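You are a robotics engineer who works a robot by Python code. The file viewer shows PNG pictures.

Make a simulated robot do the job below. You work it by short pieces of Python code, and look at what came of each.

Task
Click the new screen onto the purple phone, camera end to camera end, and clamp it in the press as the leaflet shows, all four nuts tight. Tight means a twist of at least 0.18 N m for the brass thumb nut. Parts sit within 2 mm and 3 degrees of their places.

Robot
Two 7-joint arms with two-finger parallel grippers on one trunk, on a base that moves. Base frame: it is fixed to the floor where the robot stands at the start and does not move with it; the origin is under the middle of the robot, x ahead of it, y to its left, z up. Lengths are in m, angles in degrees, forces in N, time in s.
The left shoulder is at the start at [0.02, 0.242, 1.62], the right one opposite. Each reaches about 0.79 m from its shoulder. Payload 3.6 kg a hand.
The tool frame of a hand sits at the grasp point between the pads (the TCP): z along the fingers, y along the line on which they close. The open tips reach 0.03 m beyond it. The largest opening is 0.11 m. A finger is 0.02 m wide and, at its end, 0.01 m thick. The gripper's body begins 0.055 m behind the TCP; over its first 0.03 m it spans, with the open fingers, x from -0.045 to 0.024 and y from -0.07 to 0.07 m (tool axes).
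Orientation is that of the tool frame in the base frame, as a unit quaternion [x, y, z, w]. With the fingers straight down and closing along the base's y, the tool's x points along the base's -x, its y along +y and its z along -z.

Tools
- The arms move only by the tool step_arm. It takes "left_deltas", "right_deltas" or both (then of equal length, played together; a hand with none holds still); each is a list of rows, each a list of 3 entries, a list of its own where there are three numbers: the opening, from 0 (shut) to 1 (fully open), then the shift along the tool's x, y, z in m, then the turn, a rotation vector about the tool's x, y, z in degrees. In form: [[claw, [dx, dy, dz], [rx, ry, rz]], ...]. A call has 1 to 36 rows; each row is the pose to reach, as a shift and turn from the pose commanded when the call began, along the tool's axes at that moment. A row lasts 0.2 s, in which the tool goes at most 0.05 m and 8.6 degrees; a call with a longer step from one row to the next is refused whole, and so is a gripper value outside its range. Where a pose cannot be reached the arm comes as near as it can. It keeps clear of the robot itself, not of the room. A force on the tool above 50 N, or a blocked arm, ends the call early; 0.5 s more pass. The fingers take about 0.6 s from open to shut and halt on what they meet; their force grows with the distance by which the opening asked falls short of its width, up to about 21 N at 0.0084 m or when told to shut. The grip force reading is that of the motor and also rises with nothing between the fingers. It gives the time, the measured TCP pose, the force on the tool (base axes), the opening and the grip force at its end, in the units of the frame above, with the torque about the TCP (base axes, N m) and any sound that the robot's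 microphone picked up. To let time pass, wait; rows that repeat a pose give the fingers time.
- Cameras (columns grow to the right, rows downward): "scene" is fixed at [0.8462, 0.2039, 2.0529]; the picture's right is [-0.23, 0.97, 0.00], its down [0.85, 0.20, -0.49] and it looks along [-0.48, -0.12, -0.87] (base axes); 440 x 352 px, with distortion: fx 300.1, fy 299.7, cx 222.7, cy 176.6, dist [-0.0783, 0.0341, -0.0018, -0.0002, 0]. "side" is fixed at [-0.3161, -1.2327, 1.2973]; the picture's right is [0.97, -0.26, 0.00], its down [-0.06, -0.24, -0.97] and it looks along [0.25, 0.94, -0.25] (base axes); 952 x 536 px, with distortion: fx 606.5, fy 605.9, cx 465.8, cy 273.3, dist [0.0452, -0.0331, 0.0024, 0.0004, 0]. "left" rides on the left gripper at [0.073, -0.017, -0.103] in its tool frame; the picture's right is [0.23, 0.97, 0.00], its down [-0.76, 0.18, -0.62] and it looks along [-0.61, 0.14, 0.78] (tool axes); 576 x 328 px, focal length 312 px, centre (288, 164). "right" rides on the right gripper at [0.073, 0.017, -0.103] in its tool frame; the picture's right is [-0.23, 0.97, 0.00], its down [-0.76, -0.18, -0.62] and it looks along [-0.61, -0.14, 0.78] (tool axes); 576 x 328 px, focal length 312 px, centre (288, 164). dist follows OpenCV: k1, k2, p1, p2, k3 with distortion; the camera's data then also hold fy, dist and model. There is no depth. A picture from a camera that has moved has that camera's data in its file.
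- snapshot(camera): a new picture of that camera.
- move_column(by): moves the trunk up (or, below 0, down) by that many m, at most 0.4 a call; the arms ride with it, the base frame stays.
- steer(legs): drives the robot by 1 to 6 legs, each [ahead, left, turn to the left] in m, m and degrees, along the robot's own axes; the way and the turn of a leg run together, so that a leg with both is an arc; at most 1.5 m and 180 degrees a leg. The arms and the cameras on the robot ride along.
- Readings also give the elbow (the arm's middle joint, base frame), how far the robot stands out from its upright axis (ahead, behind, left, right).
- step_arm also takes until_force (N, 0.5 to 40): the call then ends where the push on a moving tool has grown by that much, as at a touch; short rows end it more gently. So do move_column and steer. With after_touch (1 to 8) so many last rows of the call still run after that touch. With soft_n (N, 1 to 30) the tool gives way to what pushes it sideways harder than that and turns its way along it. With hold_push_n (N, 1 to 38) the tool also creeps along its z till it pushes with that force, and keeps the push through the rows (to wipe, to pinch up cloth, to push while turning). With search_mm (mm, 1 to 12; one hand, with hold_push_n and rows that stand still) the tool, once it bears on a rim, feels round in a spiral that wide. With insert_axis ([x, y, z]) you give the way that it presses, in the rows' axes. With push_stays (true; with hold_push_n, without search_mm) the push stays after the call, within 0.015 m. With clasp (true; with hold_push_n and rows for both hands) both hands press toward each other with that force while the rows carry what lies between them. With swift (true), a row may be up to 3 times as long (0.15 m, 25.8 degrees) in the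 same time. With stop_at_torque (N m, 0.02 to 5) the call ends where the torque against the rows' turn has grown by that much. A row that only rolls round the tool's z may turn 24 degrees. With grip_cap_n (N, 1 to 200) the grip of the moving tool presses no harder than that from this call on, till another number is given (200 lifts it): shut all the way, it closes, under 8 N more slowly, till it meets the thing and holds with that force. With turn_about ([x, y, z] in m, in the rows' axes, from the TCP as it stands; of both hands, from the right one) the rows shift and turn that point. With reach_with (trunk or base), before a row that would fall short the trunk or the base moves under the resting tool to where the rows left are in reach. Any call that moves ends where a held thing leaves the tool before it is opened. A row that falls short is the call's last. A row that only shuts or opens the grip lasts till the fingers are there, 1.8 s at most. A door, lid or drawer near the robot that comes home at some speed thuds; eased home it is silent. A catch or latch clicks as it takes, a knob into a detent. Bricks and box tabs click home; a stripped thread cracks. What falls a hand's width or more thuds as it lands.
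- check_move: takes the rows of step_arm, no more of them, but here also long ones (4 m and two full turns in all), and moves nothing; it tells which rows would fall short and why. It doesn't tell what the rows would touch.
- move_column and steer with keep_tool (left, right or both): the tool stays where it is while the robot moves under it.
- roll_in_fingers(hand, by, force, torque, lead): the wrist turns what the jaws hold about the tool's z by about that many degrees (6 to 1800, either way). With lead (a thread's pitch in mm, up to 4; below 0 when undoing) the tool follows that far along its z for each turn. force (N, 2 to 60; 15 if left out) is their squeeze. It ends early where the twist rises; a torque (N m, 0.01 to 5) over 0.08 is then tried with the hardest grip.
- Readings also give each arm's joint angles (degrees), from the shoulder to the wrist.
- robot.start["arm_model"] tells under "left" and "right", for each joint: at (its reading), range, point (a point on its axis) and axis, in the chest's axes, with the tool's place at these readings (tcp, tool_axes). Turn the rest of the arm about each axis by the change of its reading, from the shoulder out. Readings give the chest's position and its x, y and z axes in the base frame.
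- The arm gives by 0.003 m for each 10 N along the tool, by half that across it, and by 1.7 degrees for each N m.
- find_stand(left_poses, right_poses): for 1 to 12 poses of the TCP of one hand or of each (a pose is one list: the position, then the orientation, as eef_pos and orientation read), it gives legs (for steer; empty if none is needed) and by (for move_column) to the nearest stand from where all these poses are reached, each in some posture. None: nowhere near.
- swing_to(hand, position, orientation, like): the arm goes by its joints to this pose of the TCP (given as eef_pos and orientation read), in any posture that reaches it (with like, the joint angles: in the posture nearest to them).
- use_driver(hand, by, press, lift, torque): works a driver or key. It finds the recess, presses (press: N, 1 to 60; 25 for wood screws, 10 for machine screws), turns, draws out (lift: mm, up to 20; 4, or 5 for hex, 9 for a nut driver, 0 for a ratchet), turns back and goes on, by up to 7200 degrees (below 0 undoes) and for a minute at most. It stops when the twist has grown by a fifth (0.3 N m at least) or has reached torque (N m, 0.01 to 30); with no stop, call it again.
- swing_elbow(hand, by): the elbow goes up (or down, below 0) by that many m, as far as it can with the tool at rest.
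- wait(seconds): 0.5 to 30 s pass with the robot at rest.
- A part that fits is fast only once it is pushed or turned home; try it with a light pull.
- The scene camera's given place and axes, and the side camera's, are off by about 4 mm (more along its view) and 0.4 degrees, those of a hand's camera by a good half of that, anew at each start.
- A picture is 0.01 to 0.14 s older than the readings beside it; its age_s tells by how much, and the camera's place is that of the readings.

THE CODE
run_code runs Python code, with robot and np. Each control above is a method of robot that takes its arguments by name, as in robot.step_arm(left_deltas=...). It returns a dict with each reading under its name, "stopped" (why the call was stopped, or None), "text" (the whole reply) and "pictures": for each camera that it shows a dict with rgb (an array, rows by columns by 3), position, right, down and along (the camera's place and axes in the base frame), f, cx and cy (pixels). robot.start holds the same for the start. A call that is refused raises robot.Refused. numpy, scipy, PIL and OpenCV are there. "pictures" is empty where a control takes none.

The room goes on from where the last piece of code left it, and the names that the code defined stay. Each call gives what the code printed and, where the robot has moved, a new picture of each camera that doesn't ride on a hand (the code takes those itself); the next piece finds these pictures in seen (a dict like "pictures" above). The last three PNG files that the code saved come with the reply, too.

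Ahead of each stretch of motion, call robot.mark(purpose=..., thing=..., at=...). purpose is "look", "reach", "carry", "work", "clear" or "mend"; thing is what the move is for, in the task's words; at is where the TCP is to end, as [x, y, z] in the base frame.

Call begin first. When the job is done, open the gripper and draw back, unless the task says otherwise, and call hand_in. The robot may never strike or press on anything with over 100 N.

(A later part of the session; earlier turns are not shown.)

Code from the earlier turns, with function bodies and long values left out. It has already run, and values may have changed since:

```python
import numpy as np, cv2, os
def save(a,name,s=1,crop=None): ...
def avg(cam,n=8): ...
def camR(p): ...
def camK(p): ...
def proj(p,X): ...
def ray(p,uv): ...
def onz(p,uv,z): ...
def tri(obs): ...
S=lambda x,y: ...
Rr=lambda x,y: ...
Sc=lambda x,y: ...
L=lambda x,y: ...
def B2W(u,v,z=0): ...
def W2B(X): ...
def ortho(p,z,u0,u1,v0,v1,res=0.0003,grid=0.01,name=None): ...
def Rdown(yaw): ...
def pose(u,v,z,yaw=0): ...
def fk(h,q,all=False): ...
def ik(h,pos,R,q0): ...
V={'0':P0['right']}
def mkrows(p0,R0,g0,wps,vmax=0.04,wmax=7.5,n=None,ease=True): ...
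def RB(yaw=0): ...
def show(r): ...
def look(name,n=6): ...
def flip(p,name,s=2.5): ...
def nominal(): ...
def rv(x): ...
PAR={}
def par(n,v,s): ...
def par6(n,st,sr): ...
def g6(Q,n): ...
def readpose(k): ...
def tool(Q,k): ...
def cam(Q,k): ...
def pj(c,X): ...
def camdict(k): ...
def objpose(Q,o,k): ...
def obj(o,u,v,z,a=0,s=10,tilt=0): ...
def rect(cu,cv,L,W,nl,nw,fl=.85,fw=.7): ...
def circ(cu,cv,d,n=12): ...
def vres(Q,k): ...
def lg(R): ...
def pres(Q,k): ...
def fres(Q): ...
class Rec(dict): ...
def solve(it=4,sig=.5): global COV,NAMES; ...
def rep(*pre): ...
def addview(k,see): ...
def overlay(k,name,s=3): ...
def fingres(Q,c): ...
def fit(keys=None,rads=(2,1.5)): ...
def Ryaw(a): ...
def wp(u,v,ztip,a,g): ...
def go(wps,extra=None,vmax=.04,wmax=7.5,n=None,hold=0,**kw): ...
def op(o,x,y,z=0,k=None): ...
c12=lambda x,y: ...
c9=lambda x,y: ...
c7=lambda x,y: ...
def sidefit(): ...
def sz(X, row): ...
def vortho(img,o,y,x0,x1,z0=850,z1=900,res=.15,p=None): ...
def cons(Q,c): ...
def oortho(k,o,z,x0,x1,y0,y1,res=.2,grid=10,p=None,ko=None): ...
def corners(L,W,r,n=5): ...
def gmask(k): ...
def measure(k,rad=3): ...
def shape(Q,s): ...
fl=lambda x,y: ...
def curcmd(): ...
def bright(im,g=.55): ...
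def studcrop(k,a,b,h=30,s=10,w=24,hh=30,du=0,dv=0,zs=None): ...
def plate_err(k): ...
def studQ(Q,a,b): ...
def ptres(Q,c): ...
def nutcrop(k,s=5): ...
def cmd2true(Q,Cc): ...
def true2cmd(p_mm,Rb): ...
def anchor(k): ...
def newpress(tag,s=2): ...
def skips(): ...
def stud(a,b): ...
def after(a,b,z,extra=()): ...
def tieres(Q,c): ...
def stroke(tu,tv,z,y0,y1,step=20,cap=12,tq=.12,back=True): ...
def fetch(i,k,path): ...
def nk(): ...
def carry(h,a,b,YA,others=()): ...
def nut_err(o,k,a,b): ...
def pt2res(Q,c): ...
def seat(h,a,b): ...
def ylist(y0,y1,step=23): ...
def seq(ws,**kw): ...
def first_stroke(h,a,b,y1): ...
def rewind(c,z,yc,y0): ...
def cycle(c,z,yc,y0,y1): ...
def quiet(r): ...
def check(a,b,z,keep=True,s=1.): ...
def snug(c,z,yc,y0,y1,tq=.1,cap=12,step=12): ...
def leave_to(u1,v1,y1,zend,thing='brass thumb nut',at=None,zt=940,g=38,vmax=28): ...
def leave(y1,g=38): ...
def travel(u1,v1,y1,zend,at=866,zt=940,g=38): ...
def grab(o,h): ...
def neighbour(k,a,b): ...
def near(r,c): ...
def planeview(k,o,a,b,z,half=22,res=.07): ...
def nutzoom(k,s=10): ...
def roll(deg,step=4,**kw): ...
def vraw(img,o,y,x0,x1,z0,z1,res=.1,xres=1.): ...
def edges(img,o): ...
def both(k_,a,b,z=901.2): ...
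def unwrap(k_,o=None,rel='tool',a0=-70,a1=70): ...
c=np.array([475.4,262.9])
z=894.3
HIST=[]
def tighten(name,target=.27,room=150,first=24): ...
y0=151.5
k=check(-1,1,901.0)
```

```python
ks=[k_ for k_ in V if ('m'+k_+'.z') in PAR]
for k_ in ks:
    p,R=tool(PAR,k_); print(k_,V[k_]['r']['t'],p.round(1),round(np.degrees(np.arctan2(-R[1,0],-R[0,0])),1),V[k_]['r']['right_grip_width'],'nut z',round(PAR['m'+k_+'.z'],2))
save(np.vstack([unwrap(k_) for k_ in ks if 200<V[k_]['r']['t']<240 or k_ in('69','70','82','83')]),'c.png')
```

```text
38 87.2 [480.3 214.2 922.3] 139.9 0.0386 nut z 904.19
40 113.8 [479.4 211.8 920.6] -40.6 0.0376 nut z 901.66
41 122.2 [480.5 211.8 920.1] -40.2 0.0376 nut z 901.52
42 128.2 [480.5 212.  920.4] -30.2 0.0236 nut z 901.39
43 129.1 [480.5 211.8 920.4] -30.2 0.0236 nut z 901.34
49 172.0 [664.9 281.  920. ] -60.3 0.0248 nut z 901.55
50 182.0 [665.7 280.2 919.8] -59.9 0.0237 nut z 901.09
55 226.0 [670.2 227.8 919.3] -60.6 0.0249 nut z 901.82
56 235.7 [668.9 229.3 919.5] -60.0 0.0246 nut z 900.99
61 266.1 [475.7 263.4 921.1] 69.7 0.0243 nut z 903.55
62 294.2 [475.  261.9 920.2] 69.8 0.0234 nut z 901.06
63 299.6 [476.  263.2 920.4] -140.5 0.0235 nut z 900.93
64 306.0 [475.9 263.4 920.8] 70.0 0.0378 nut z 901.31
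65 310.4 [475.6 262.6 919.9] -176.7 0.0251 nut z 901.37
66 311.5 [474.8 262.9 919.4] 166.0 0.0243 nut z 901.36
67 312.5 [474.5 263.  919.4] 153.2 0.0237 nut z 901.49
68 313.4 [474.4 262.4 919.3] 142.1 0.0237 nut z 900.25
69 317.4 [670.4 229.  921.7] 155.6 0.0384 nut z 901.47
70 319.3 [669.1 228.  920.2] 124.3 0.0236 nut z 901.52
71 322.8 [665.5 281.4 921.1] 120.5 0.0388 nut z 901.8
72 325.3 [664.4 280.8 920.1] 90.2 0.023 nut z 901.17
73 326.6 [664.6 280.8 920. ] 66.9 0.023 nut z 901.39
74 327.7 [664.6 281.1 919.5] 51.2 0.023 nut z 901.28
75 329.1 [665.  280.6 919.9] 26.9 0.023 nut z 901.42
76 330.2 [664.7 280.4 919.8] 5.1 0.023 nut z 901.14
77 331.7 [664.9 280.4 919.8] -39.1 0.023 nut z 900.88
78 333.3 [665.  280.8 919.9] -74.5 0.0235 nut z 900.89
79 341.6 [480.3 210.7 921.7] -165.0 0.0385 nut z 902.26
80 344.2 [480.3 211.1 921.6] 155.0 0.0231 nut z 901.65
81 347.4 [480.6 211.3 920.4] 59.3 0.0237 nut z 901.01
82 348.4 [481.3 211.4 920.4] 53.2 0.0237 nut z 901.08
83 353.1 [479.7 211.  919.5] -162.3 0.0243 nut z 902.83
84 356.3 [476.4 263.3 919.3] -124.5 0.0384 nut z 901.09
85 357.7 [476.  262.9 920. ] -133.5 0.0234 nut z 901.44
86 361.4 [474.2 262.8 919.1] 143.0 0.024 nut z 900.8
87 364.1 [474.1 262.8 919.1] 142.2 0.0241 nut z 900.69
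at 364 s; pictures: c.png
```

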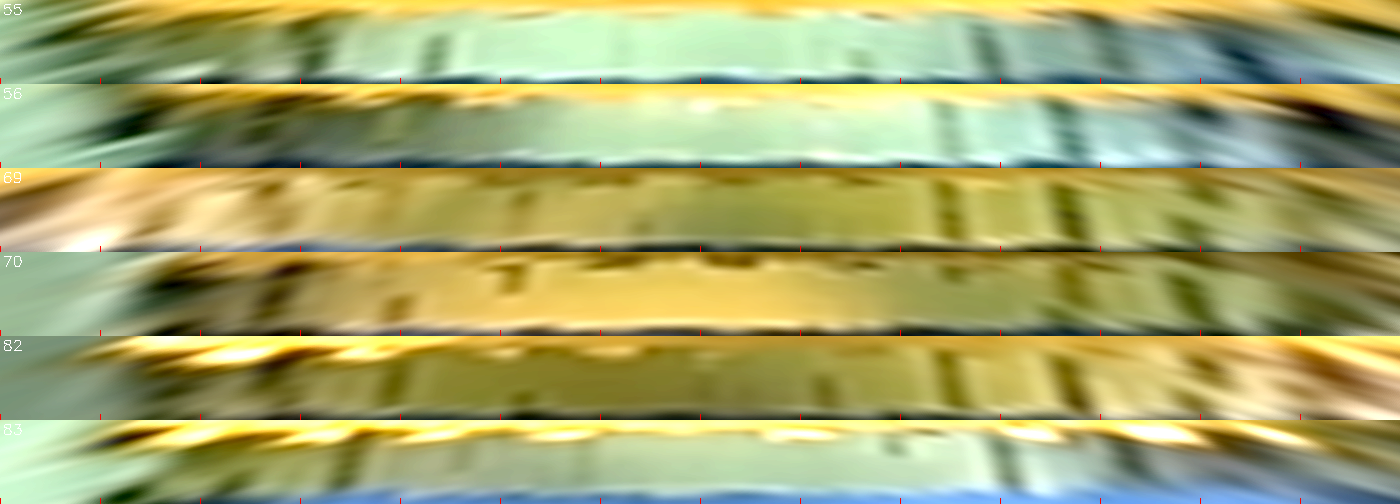

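```python
r=leave(171)
if r['stopped'] is None:
    r=travel(668.6,228.5,171,894.3,at=894.0)
k=check(1,-1,901.0); kprev=k
```

```text
t 365.7 stop None | uvz [0.4747 0.2641 0.9437] cmd [0.4755 0.263  0.9437] rot [-0.02 -0.11 -0.07] F [-0.8, -1.0, 0.3] T [-0.01, -0.01, -0.04] w 0.0361 0.1 q [20.3, 21.6, -55.1, 104.9, 69.0, -120.3, -41.8]
["right joints allow a turn about the tool's z of: [140.0, -140.0]"]
t 368.6 stop None | uvz [0.669  0.2293 0.9207] cmd [0.6687 0.2286 0.92  ] rot [ 0.1  -0.13 -0.23] F [-0.1, -0.4, 0.5] T [-0.03, 0.02, 0.02] w 0.0361 0.0 q [40.3, 16.1, -48.4, 61.0, 68.3, -98.3, -96.5]
["right joints allow a turn about the tool's z of: [290.0, -70.0]"]
m88.u=669.26(0.45) m88.v=228.62(0.25) m88.z=900.97(0.36) m88.a=-0.00(5.00)
pr88.u=572.26(0.44) pr88.v=244.85(0.38) pr88.z=865.74(0.05) pr88.a=5.77(0.17)
pl88.u=571.93(0.50) pl88.v=245.06(0.44) pl88.z=886.46(0.10) pl88.a=5.81(0.21)
88 [669.0975 228.1401 920.0972] cmd [668.6022 228.4989 920.2982] stud [669.2465 228.6164 894.9437] tilt [0.13 0.13] yaw 170.8
at 369 s; pictures: scene, side, a.png, b.png
```

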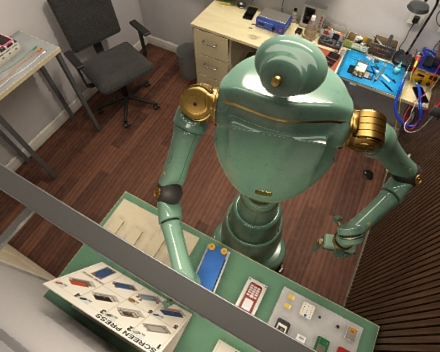

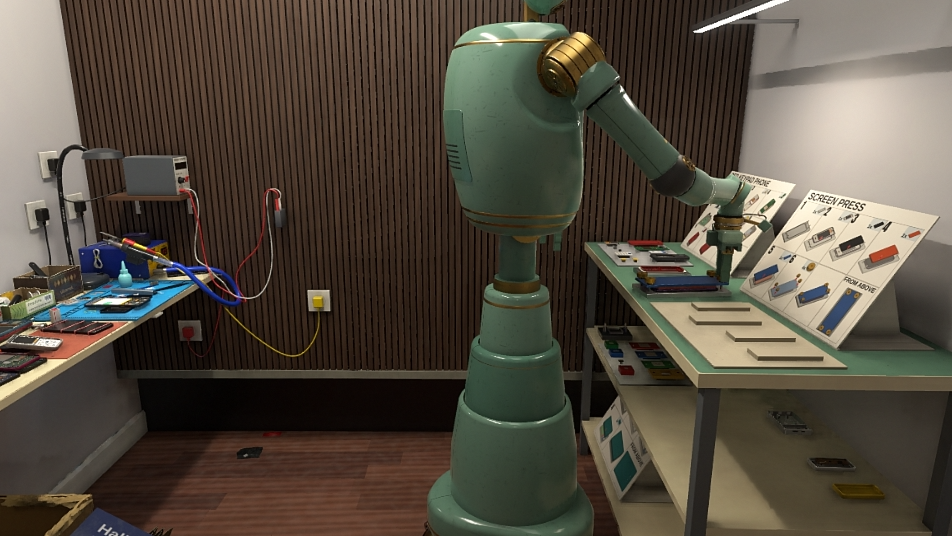

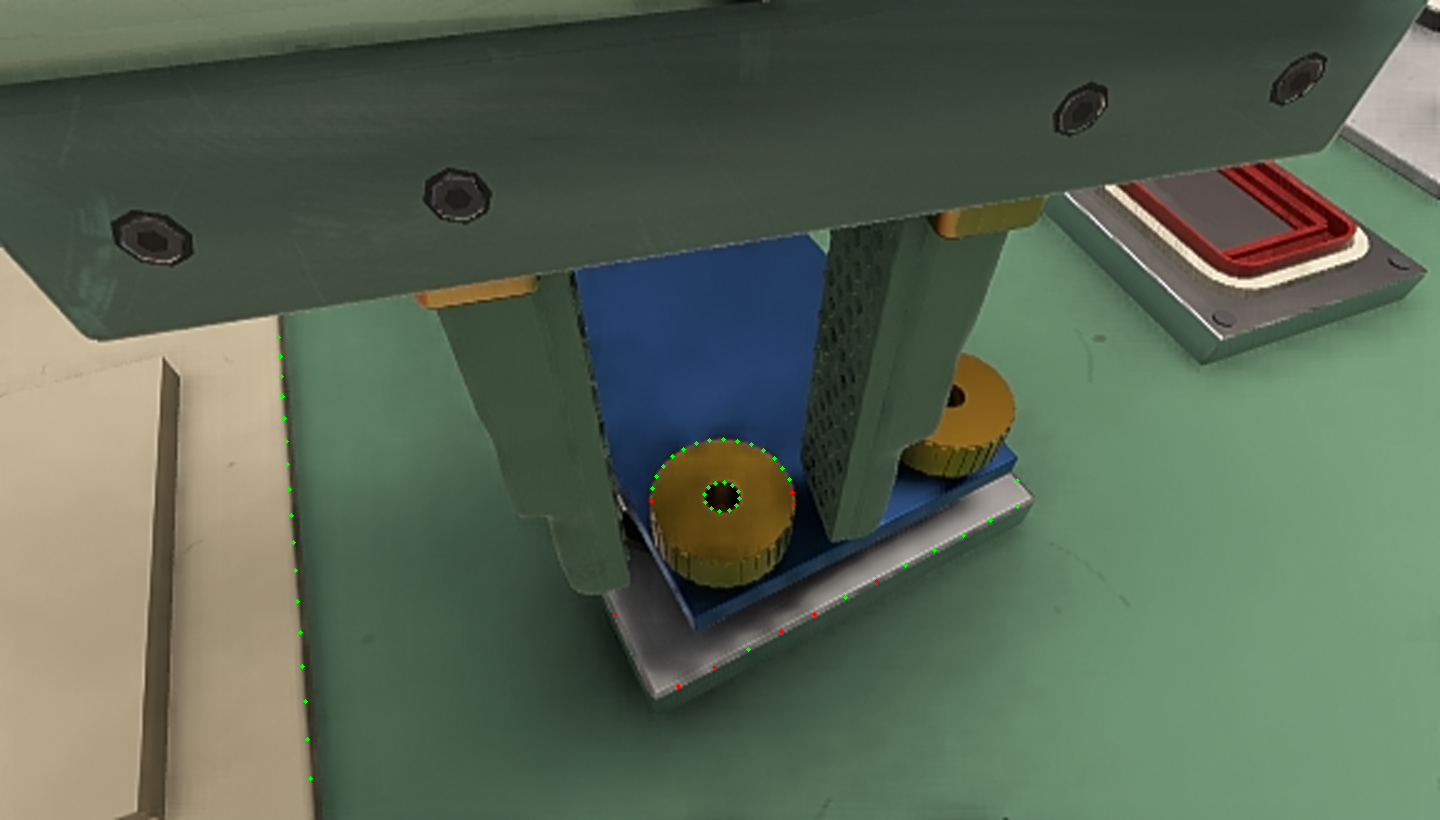

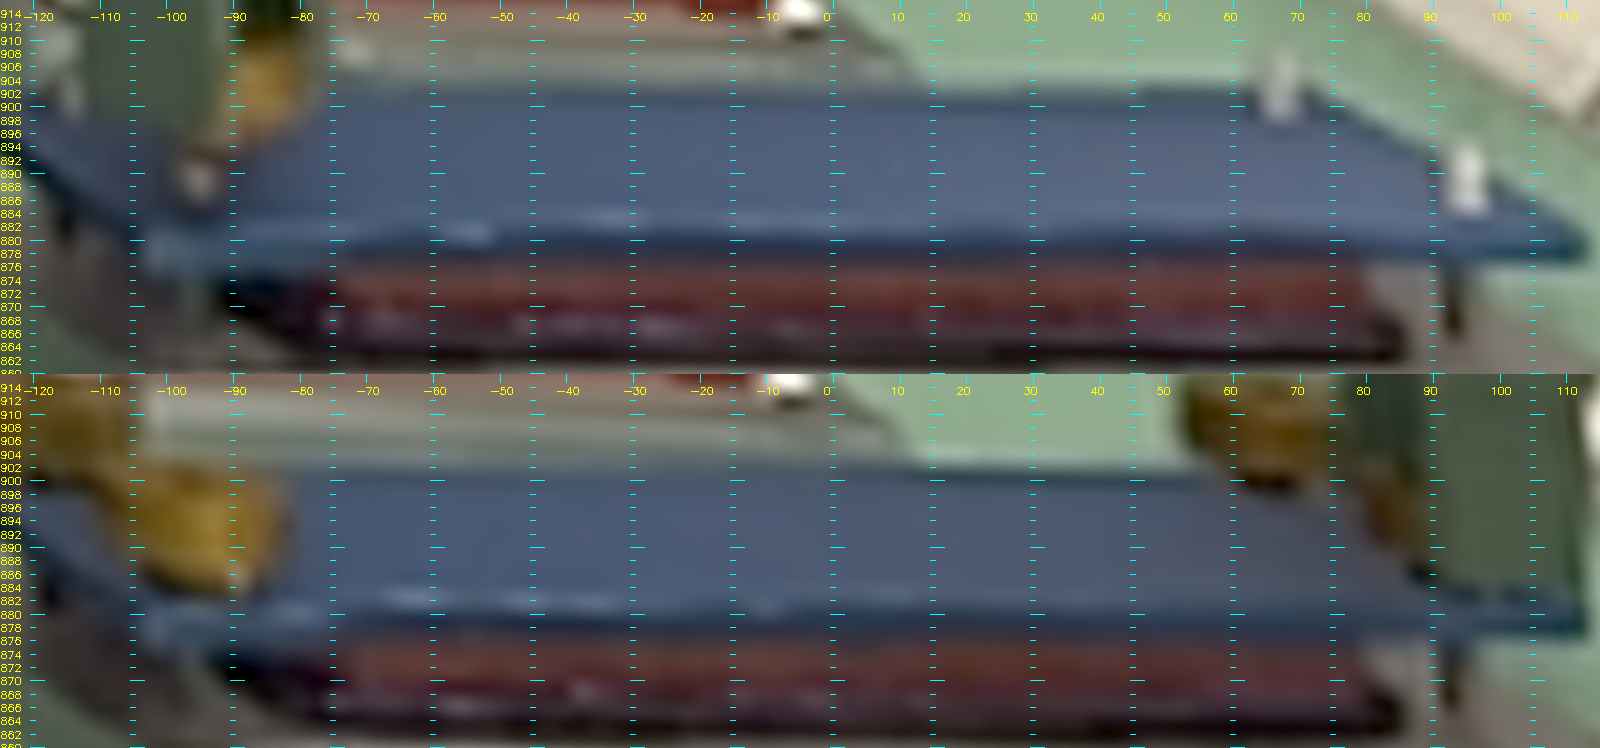

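```python
c=np.array([668.7,228.7]); z=894.3
robot.mark(purpose='work',thing='brass thumb nut',at=wp(c[0],c[1],z,160,0)[0].tolist())
r=seq([wp(c[0],c[1],z,171,0)]+[wp(c[0],c[1],z,y,0) for y in ylist(171,167,2)])
k=check(1,-1,901.0)
save(np.vstack([unwrap(k_) for k_ in ('70',kprev,k)]),'c.png')
```

```text
t 369.7 stop None | uvz [0.6687 0.2296 0.9205] cmd [0.6688 0.2288 0.92  ] rot [ 0.18 -0.28  0.24] F [-1.0, 0.3, 1.7] T [0.01, -0.01, 0.01] w 0.0236 21.3 q [40.1, 15.9, -48.0, 61.0, 68.0, -98.4, -93.0]
["right joints allow a turn about the tool's z of: [290.0, -80.0]"]
m89.u=668.54(0.45) m89.v=228.69(0.24) m89.z=900.72(0.32) m89.a=0.00(5.00)
pr89.u=571.64(0.44) pr89.v=245.44(0.23) pr89.z=865.75(0.05) pr89.a=5.45(0.12)
pl89.u=571.38(0.50) pl89.v=245.63(0.33) pl89.z=886.47(0.10) pl89.a=5.54(0.18)
89 [668.4367 228.5083 920.102 ] cmd [668.7005 228.7039 920.2953] stud [668.5312 228.6706 894.9505] tilt [0.21 0.19] yaw 167.3
at 370 s; pictures: scene, side, a.png, b.png, c.png
```

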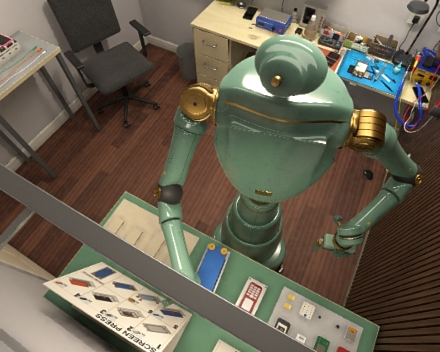

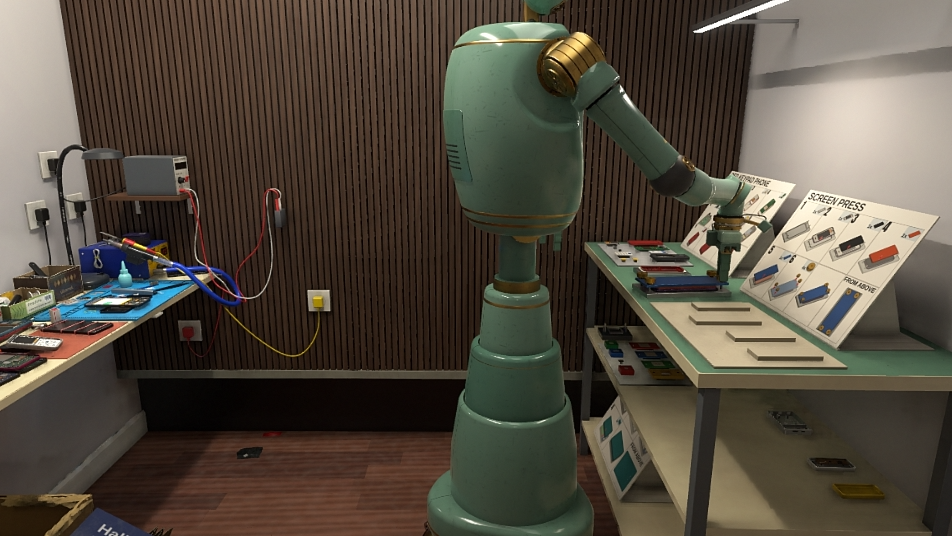

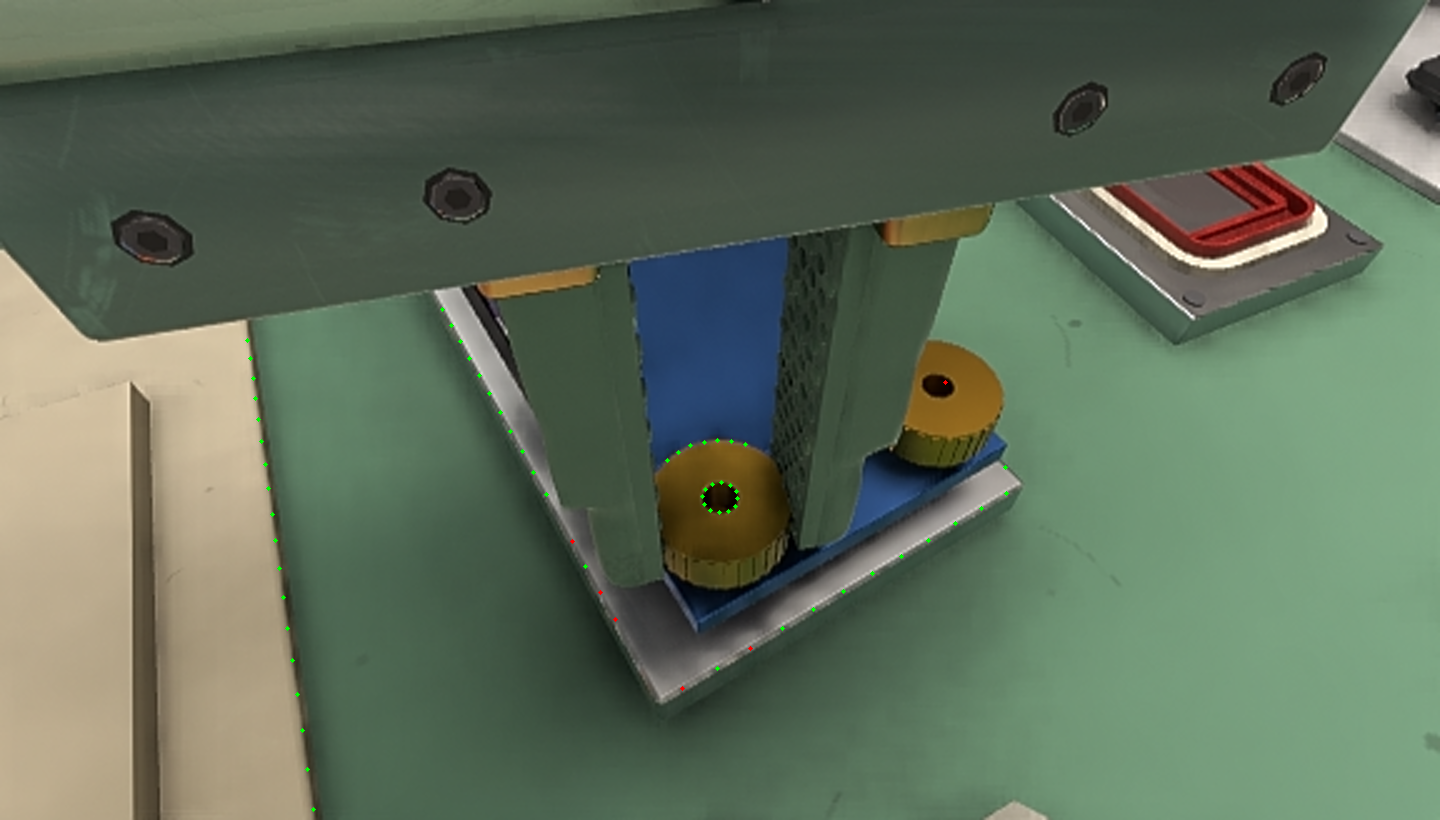

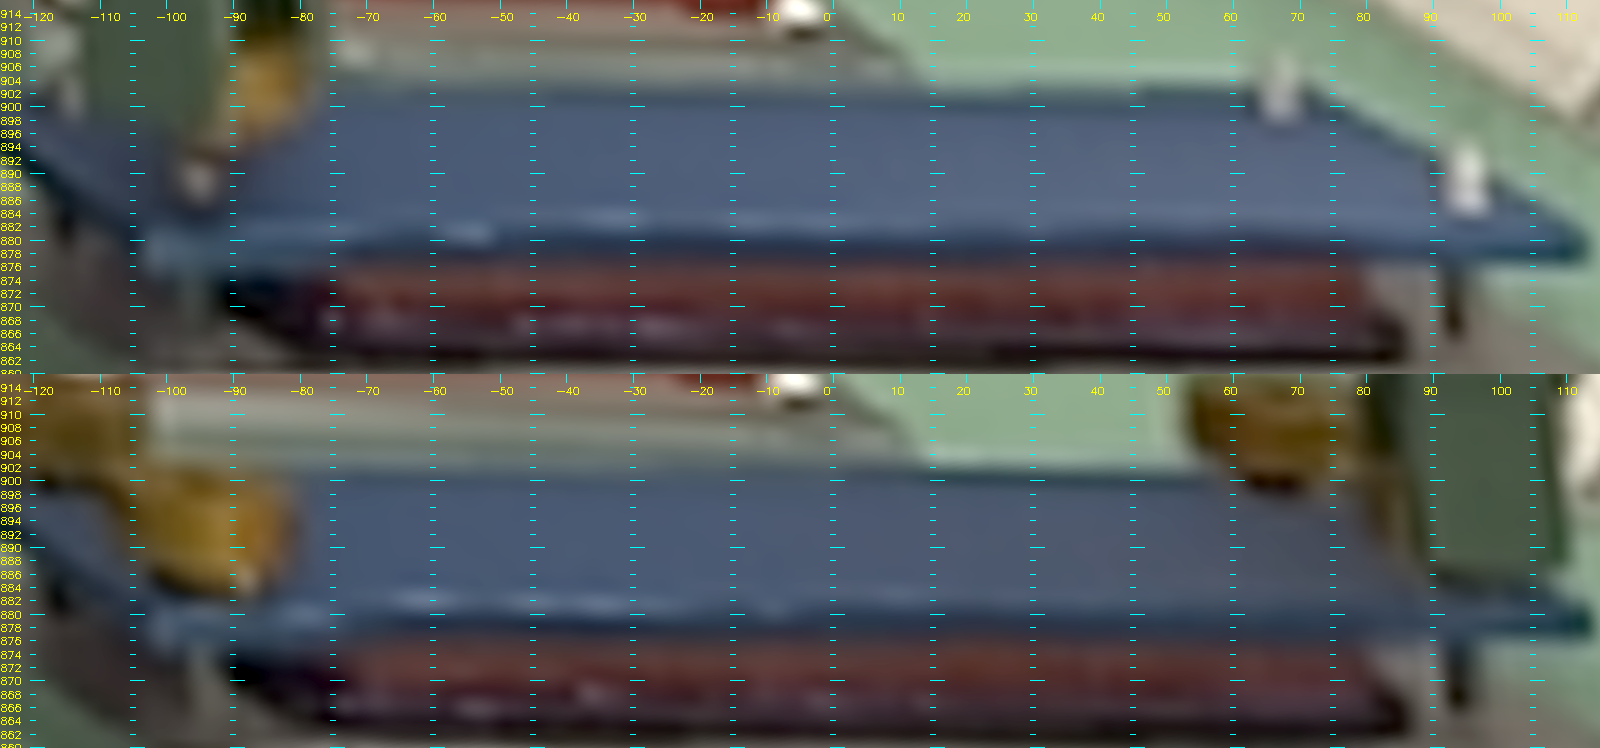

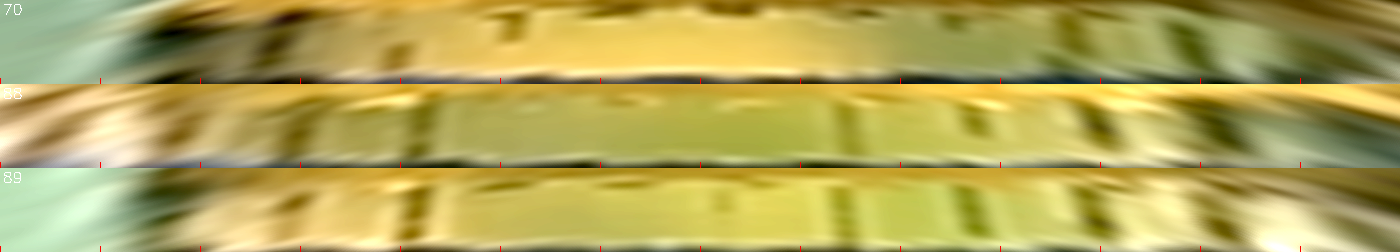

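```python
kprev=k
r=tighten('FR2',room=215,first=42)
k=check(1,-1,900.8)
save(np.vstack([unwrap(k_) for k_ in (kprev,k)]),'c.png')
```

```text
t 371.4 stop None | uvz [0.6688 0.2297 0.9205] cmd [0.6688 0.2288 0.92  ] rot [ 0.04 -0.16 -0.02] F [4.5, -1.3, -0.2] T [-0.03, -0.12, 0.07] w 0.0236 20.7 q [37.9, 13.9, -42.4, 61.2, 64.2, -101.0, -52.0]
["right joints allow a turn about the tool's z of: [250.0, -120.0]"]
t 372.8 stop None | uvz [0.6689 0.2294 0.9203] cmd [0.6688 0.2288 0.92  ] rot [-0.1  -0.4   0.19] F [4.0, -0.8, 3.3] T [-0.02, 0.01, 0.06] w 0.0236 20.9 q [36.4, 12.1, -37.8, 61.0, 61.0, -102.6, -23.6]
["right joints allow a turn about the tool's z of: [220.0, -150.0]"]
t 374.1 stop None | uvz [0.67   0.2294 0.9188] cmd [0.6688 0.2288 0.92  ] rot [-0.09 -0.05  0.02] F [4.2, -2.5, 1.6] T [0.08, -0.03, 0.16] w 0.0239 20.8 q [34.9, 9.8, -32.5, 60.8, 57.5, -104.6, 4.6]
["right joints allow a turn about the tool's z of: [190.0, -180.0]"]
t 375.3 stop None | uvz [0.6701 0.2291 0.9187] cmd [0.6688 0.2288 0.92  ] rot [-0.32 -0.08  0.3 ] F [4.3, -1.7, -0.4] T [-0.01, -0.06, 0.23] w 0.024 21.0 q [33.6, 7.8, -28.2, 61.1, 54.0, -106.0, 26.1]
["right joints allow a turn about the tool's z of: [160.0, -200.0]"]
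t 376.1 stop None | uvz [0.6696 0.2288 0.9187] cmd [0.6688 0.2288 0.92  ] rot [-0.2  -0.14  0.41] F [2.8, -2.5, 0.2] T [-0.02, -0.03, 0.29] w 0.0242 21.2 q [33.1, 6.6, -25.9, 60.9, 52.1, -106.5, 36.7]
["right joints allow a turn about the tool's z of: [150.0, -220.0]", 'heard: snap']
[('FR2', 371.4, 42, 0.07, 0.0236), ('FR2', 372.8, 72.0, 0.06, 0.0236), ('FR2', 374.1, 102.0, 0.16, 0.0239), ('FR2', 375.3, 125.33333333333334, 0.23, 0.024), ('FR2', 376.1, 137.0, 0.29, 0.0242)]
m90.u=668.65(0.50) m90.v=227.69(0.26) m90.z=901.43(0.58) m90.a=-0.02(5.00)
pr90.u=571.83(0.49) pr90.v=244.81(0.39) pr90.z=865.75(0.05) pr90.a=5.22(0.21)
pl90.u=571.53(0.48) pl90.v=244.93(0.41) pl90.z=886.45(0.10) pl90.a=5.23(0.21)
90 [668.7126 227.9267 919.4116] cmd [668.7008 228.7093 920.2816] stud [668.6539 227.6498 894.9535] tilt [ 0.17 -0.27] yaw 30.3
at 376 s; pictures: scene, side, a.png, b.png, c.png
```

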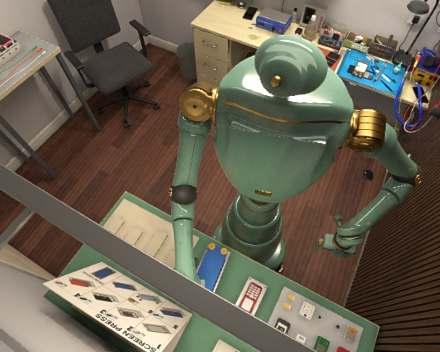

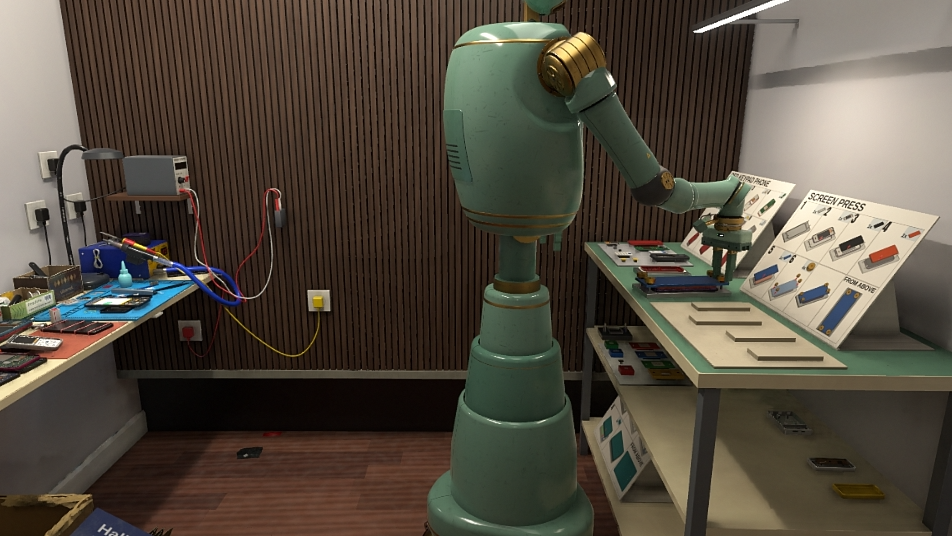

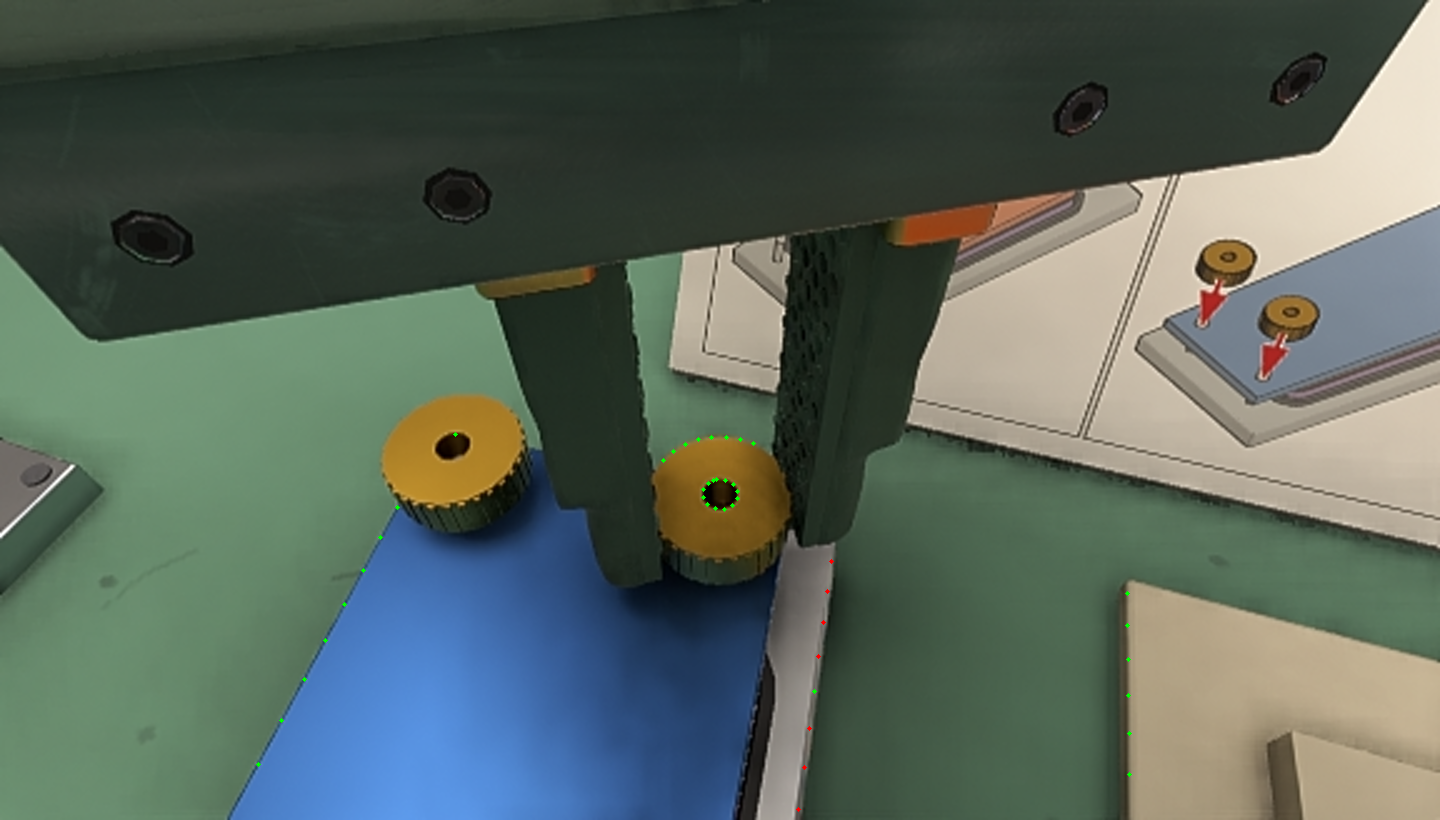

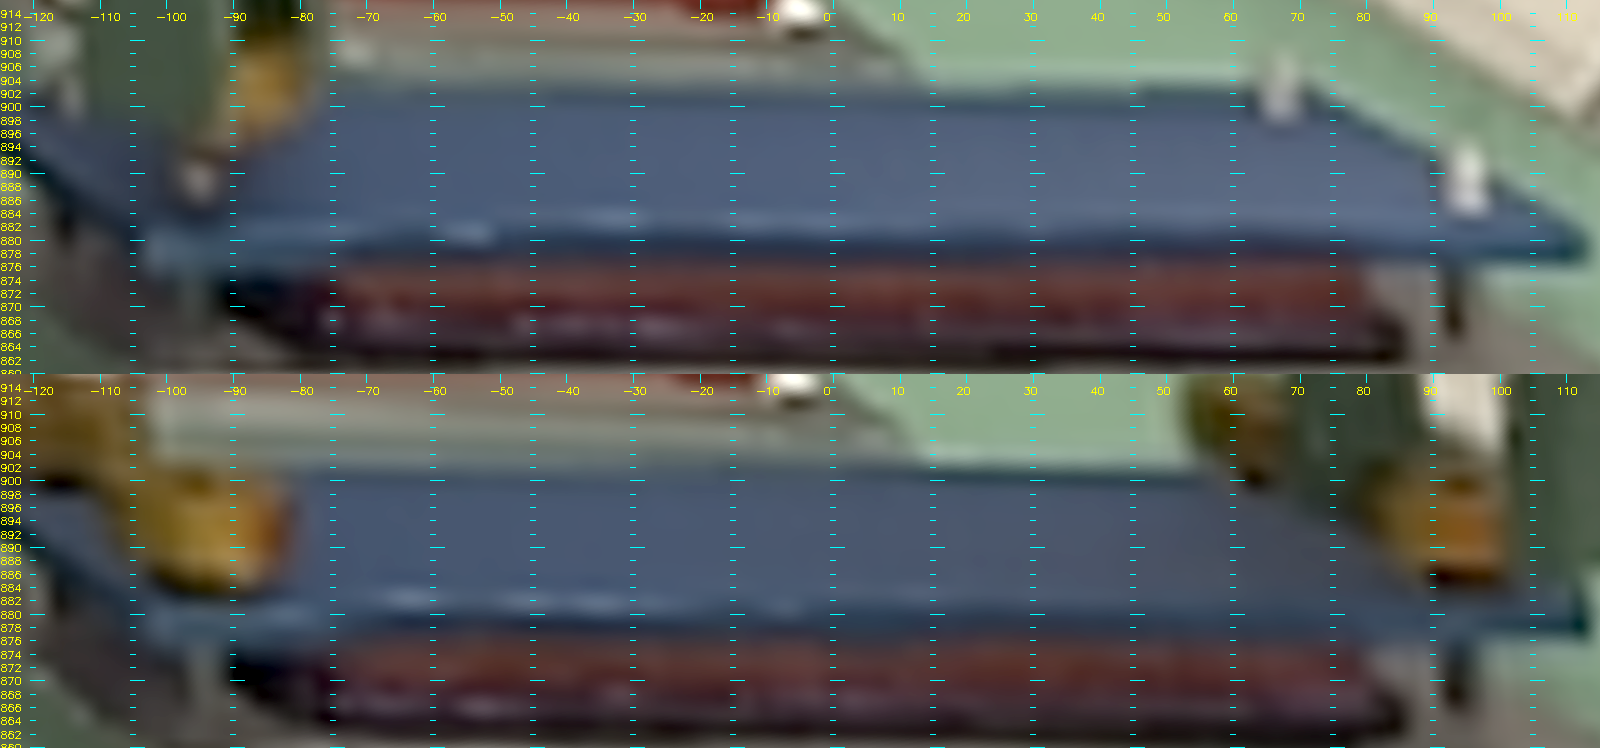

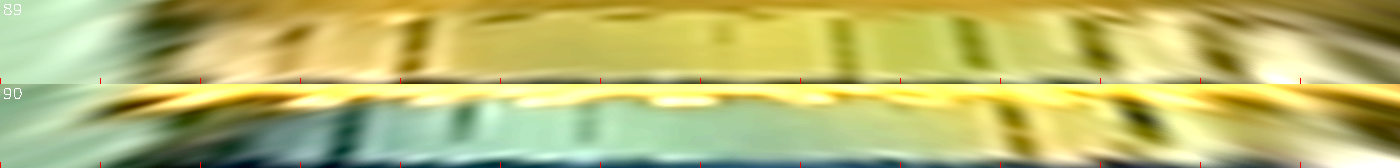

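```python
r=leave(62.7)
if r['stopped'] is None:
    r=travel(664.0,279.8,62.7,894.2,at=894.0,zt=925)
k=check(1,1,900.8); kprev=k
```

```text
t 377.7 stop None | uvz [0.6687 0.2295 0.9444] cmd [0.6688 0.2288 0.9437] rot [ 0.18 -0.19 -0.09] F [-0.5, -0.7, 0.2] T [0.01, 0.0, 0.04] w 0.0361 0.2 q [33.0, 8.0, -26.2, 66.5, 57.1, -113.1, 28.8]
["right joints allow a turn about the tool's z of: [160.0, -210.0]"]
t 379.4 stop None | uvz [0.665  0.2807 0.9188] cmd [0.6641 0.2799 0.9199] rot [-0.03  0.11 -0.09] F [0.2, -0.3, 0.0] T [-0.01, 0.01, 0.03] w 0.0361 0.1 q [38.2, 3.0, -34.3, 53.6, 53.8, -102.0, 8.5]
["right joints allow a turn about the tool's z of: [180.0, -190.0]"]
m91.u=664.32(0.45) m91.v=279.67(0.46) m91.z=901.78(0.29) m91.a=0.00(5.00)
pr91.u=572.24(0.45) pr91.v=245.16(0.46) pr91.z=865.76(0.05) pr91.a=5.26(0.14)
pl91.u=571.96(0.46) pl91.v=245.48(0.46) pl91.z=886.49(0.10) pl91.a=5.34(0.17)
91 [663.7862 280.3779 919.0171] cmd [664.0029 279.8007 920.2036] stud [664.3258 279.6534 894.9555] tilt [0.02 0.02] yaw 62.6
at 379 s; pictures: scene, side, a.png, b.png
```

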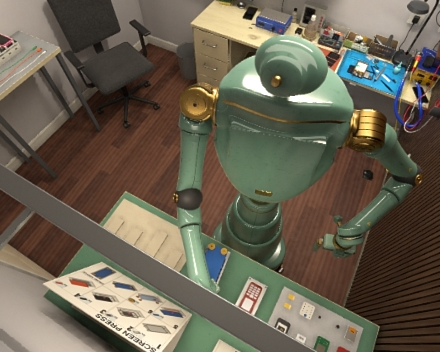

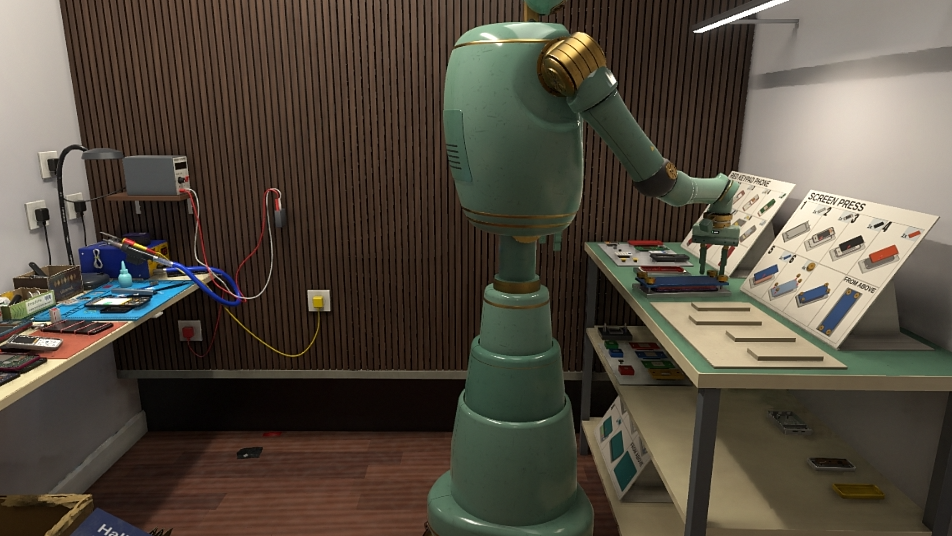

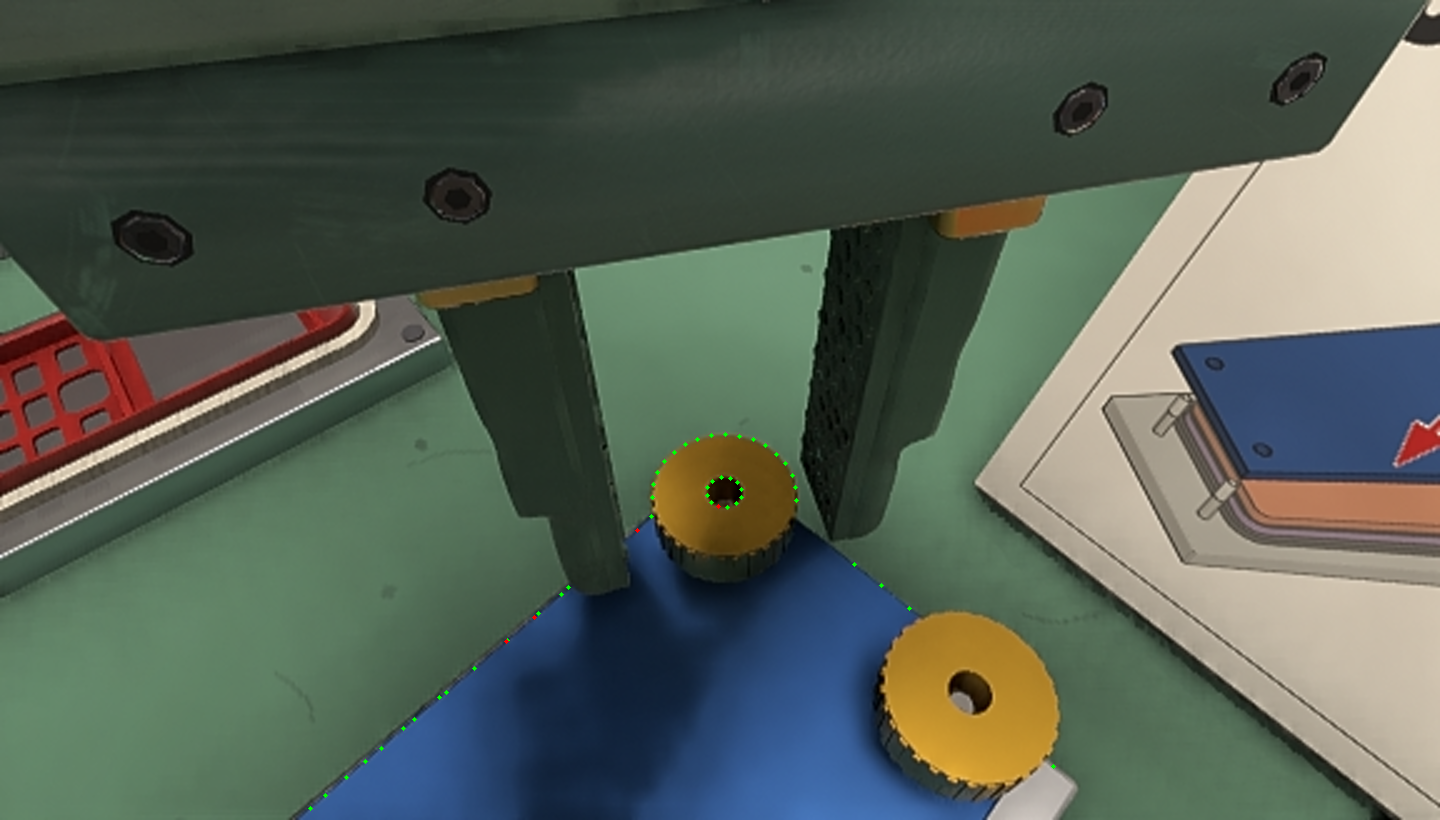

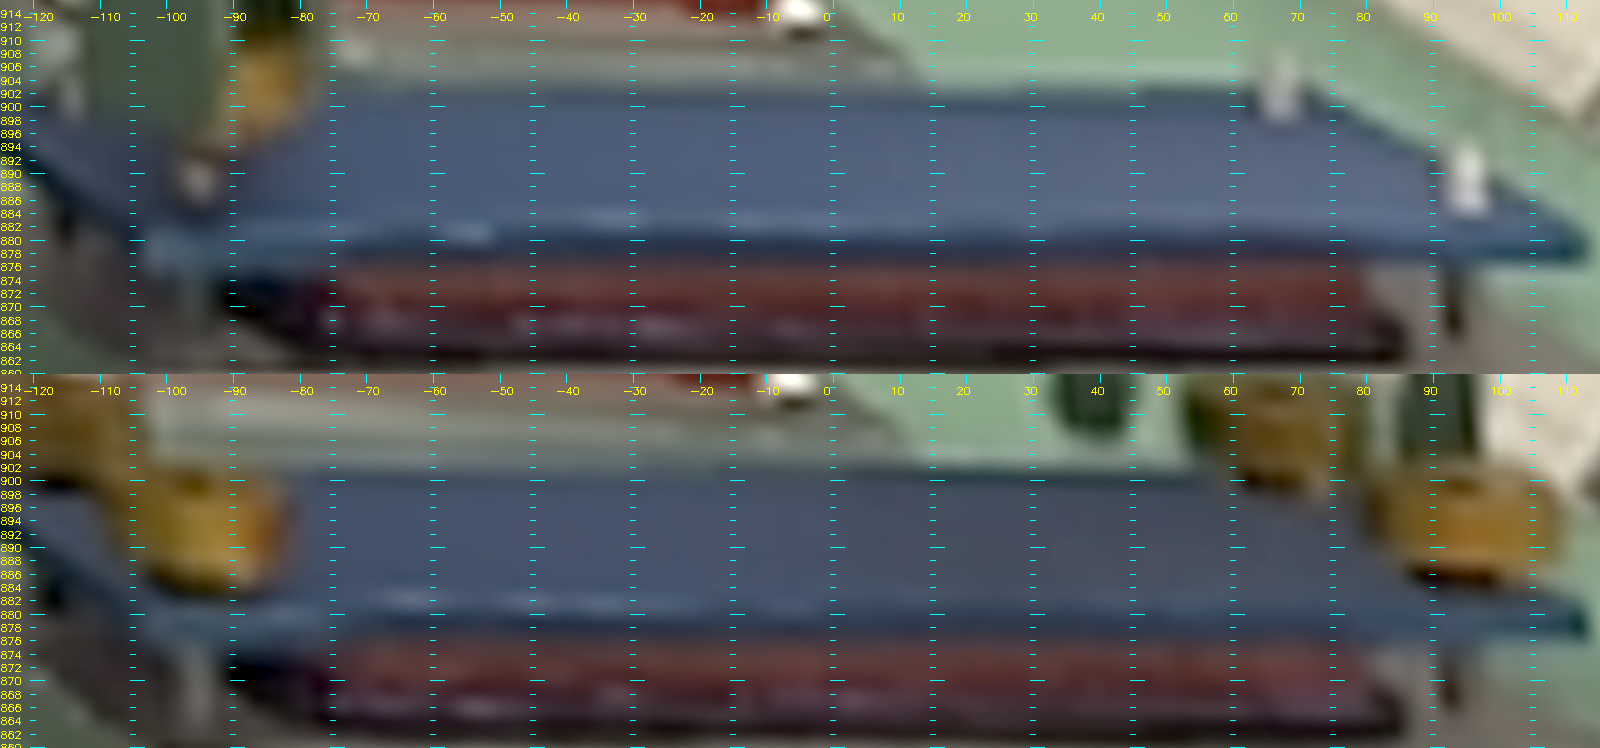

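```python
c=np.array([664.4,279.5]); z=894.4
robot.mark(purpose='work',thing='brass thumb nut',at=wp(c[0],c[1],z,58,0)[0].tolist())
r=seq([wp(c[0],c[1],z,62.7,0)]+[wp(c[0],c[1],z,y,0) for y in ylist(62.7,58.2,2.3)])
k=check(1,1,901.0)
save(np.vstack([unwrap(k_) for k_ in ('78',kprev,k)]),'c.png')
```

```text
t 380.6 stop None | uvz [0.6643 0.2807 0.9187] cmd [0.6645 0.2796 0.9201] rot [0.01 0.   0.67] F [0.0, -0.2, 1.2] T [0.0, -0.02, 0.35] w 0.024 21.2 q [38.1, 2.7, -33.7, 53.6, 53.1, -102.2, 12.1]
["right joints allow a turn about the tool's z of: [170.0, -190.0]"]
m92.u=664.00(0.45) m92.v=279.66(0.46) m92.z=901.07(0.27) m92.a=0.04(5.00)
pr92.u=571.85(0.45) pr92.v=245.30(0.47) pr92.z=865.77(0.05) pr92.a=5.18(0.14)
pl92.u=571.45(0.46) pl92.v=245.17(0.46) pl92.z=886.43(0.10) pl92.a=5.15(0.17)
92 [664.3203 280.2419 919.3605] cmd [664.3967 279.5007 920.3958] stud [663.9906 279.6588 894.9672] tilt [ 0.06 -0.02] yaw 58.9
at 381 s; pictures: scene, side, a.png, b.png, c.png
```

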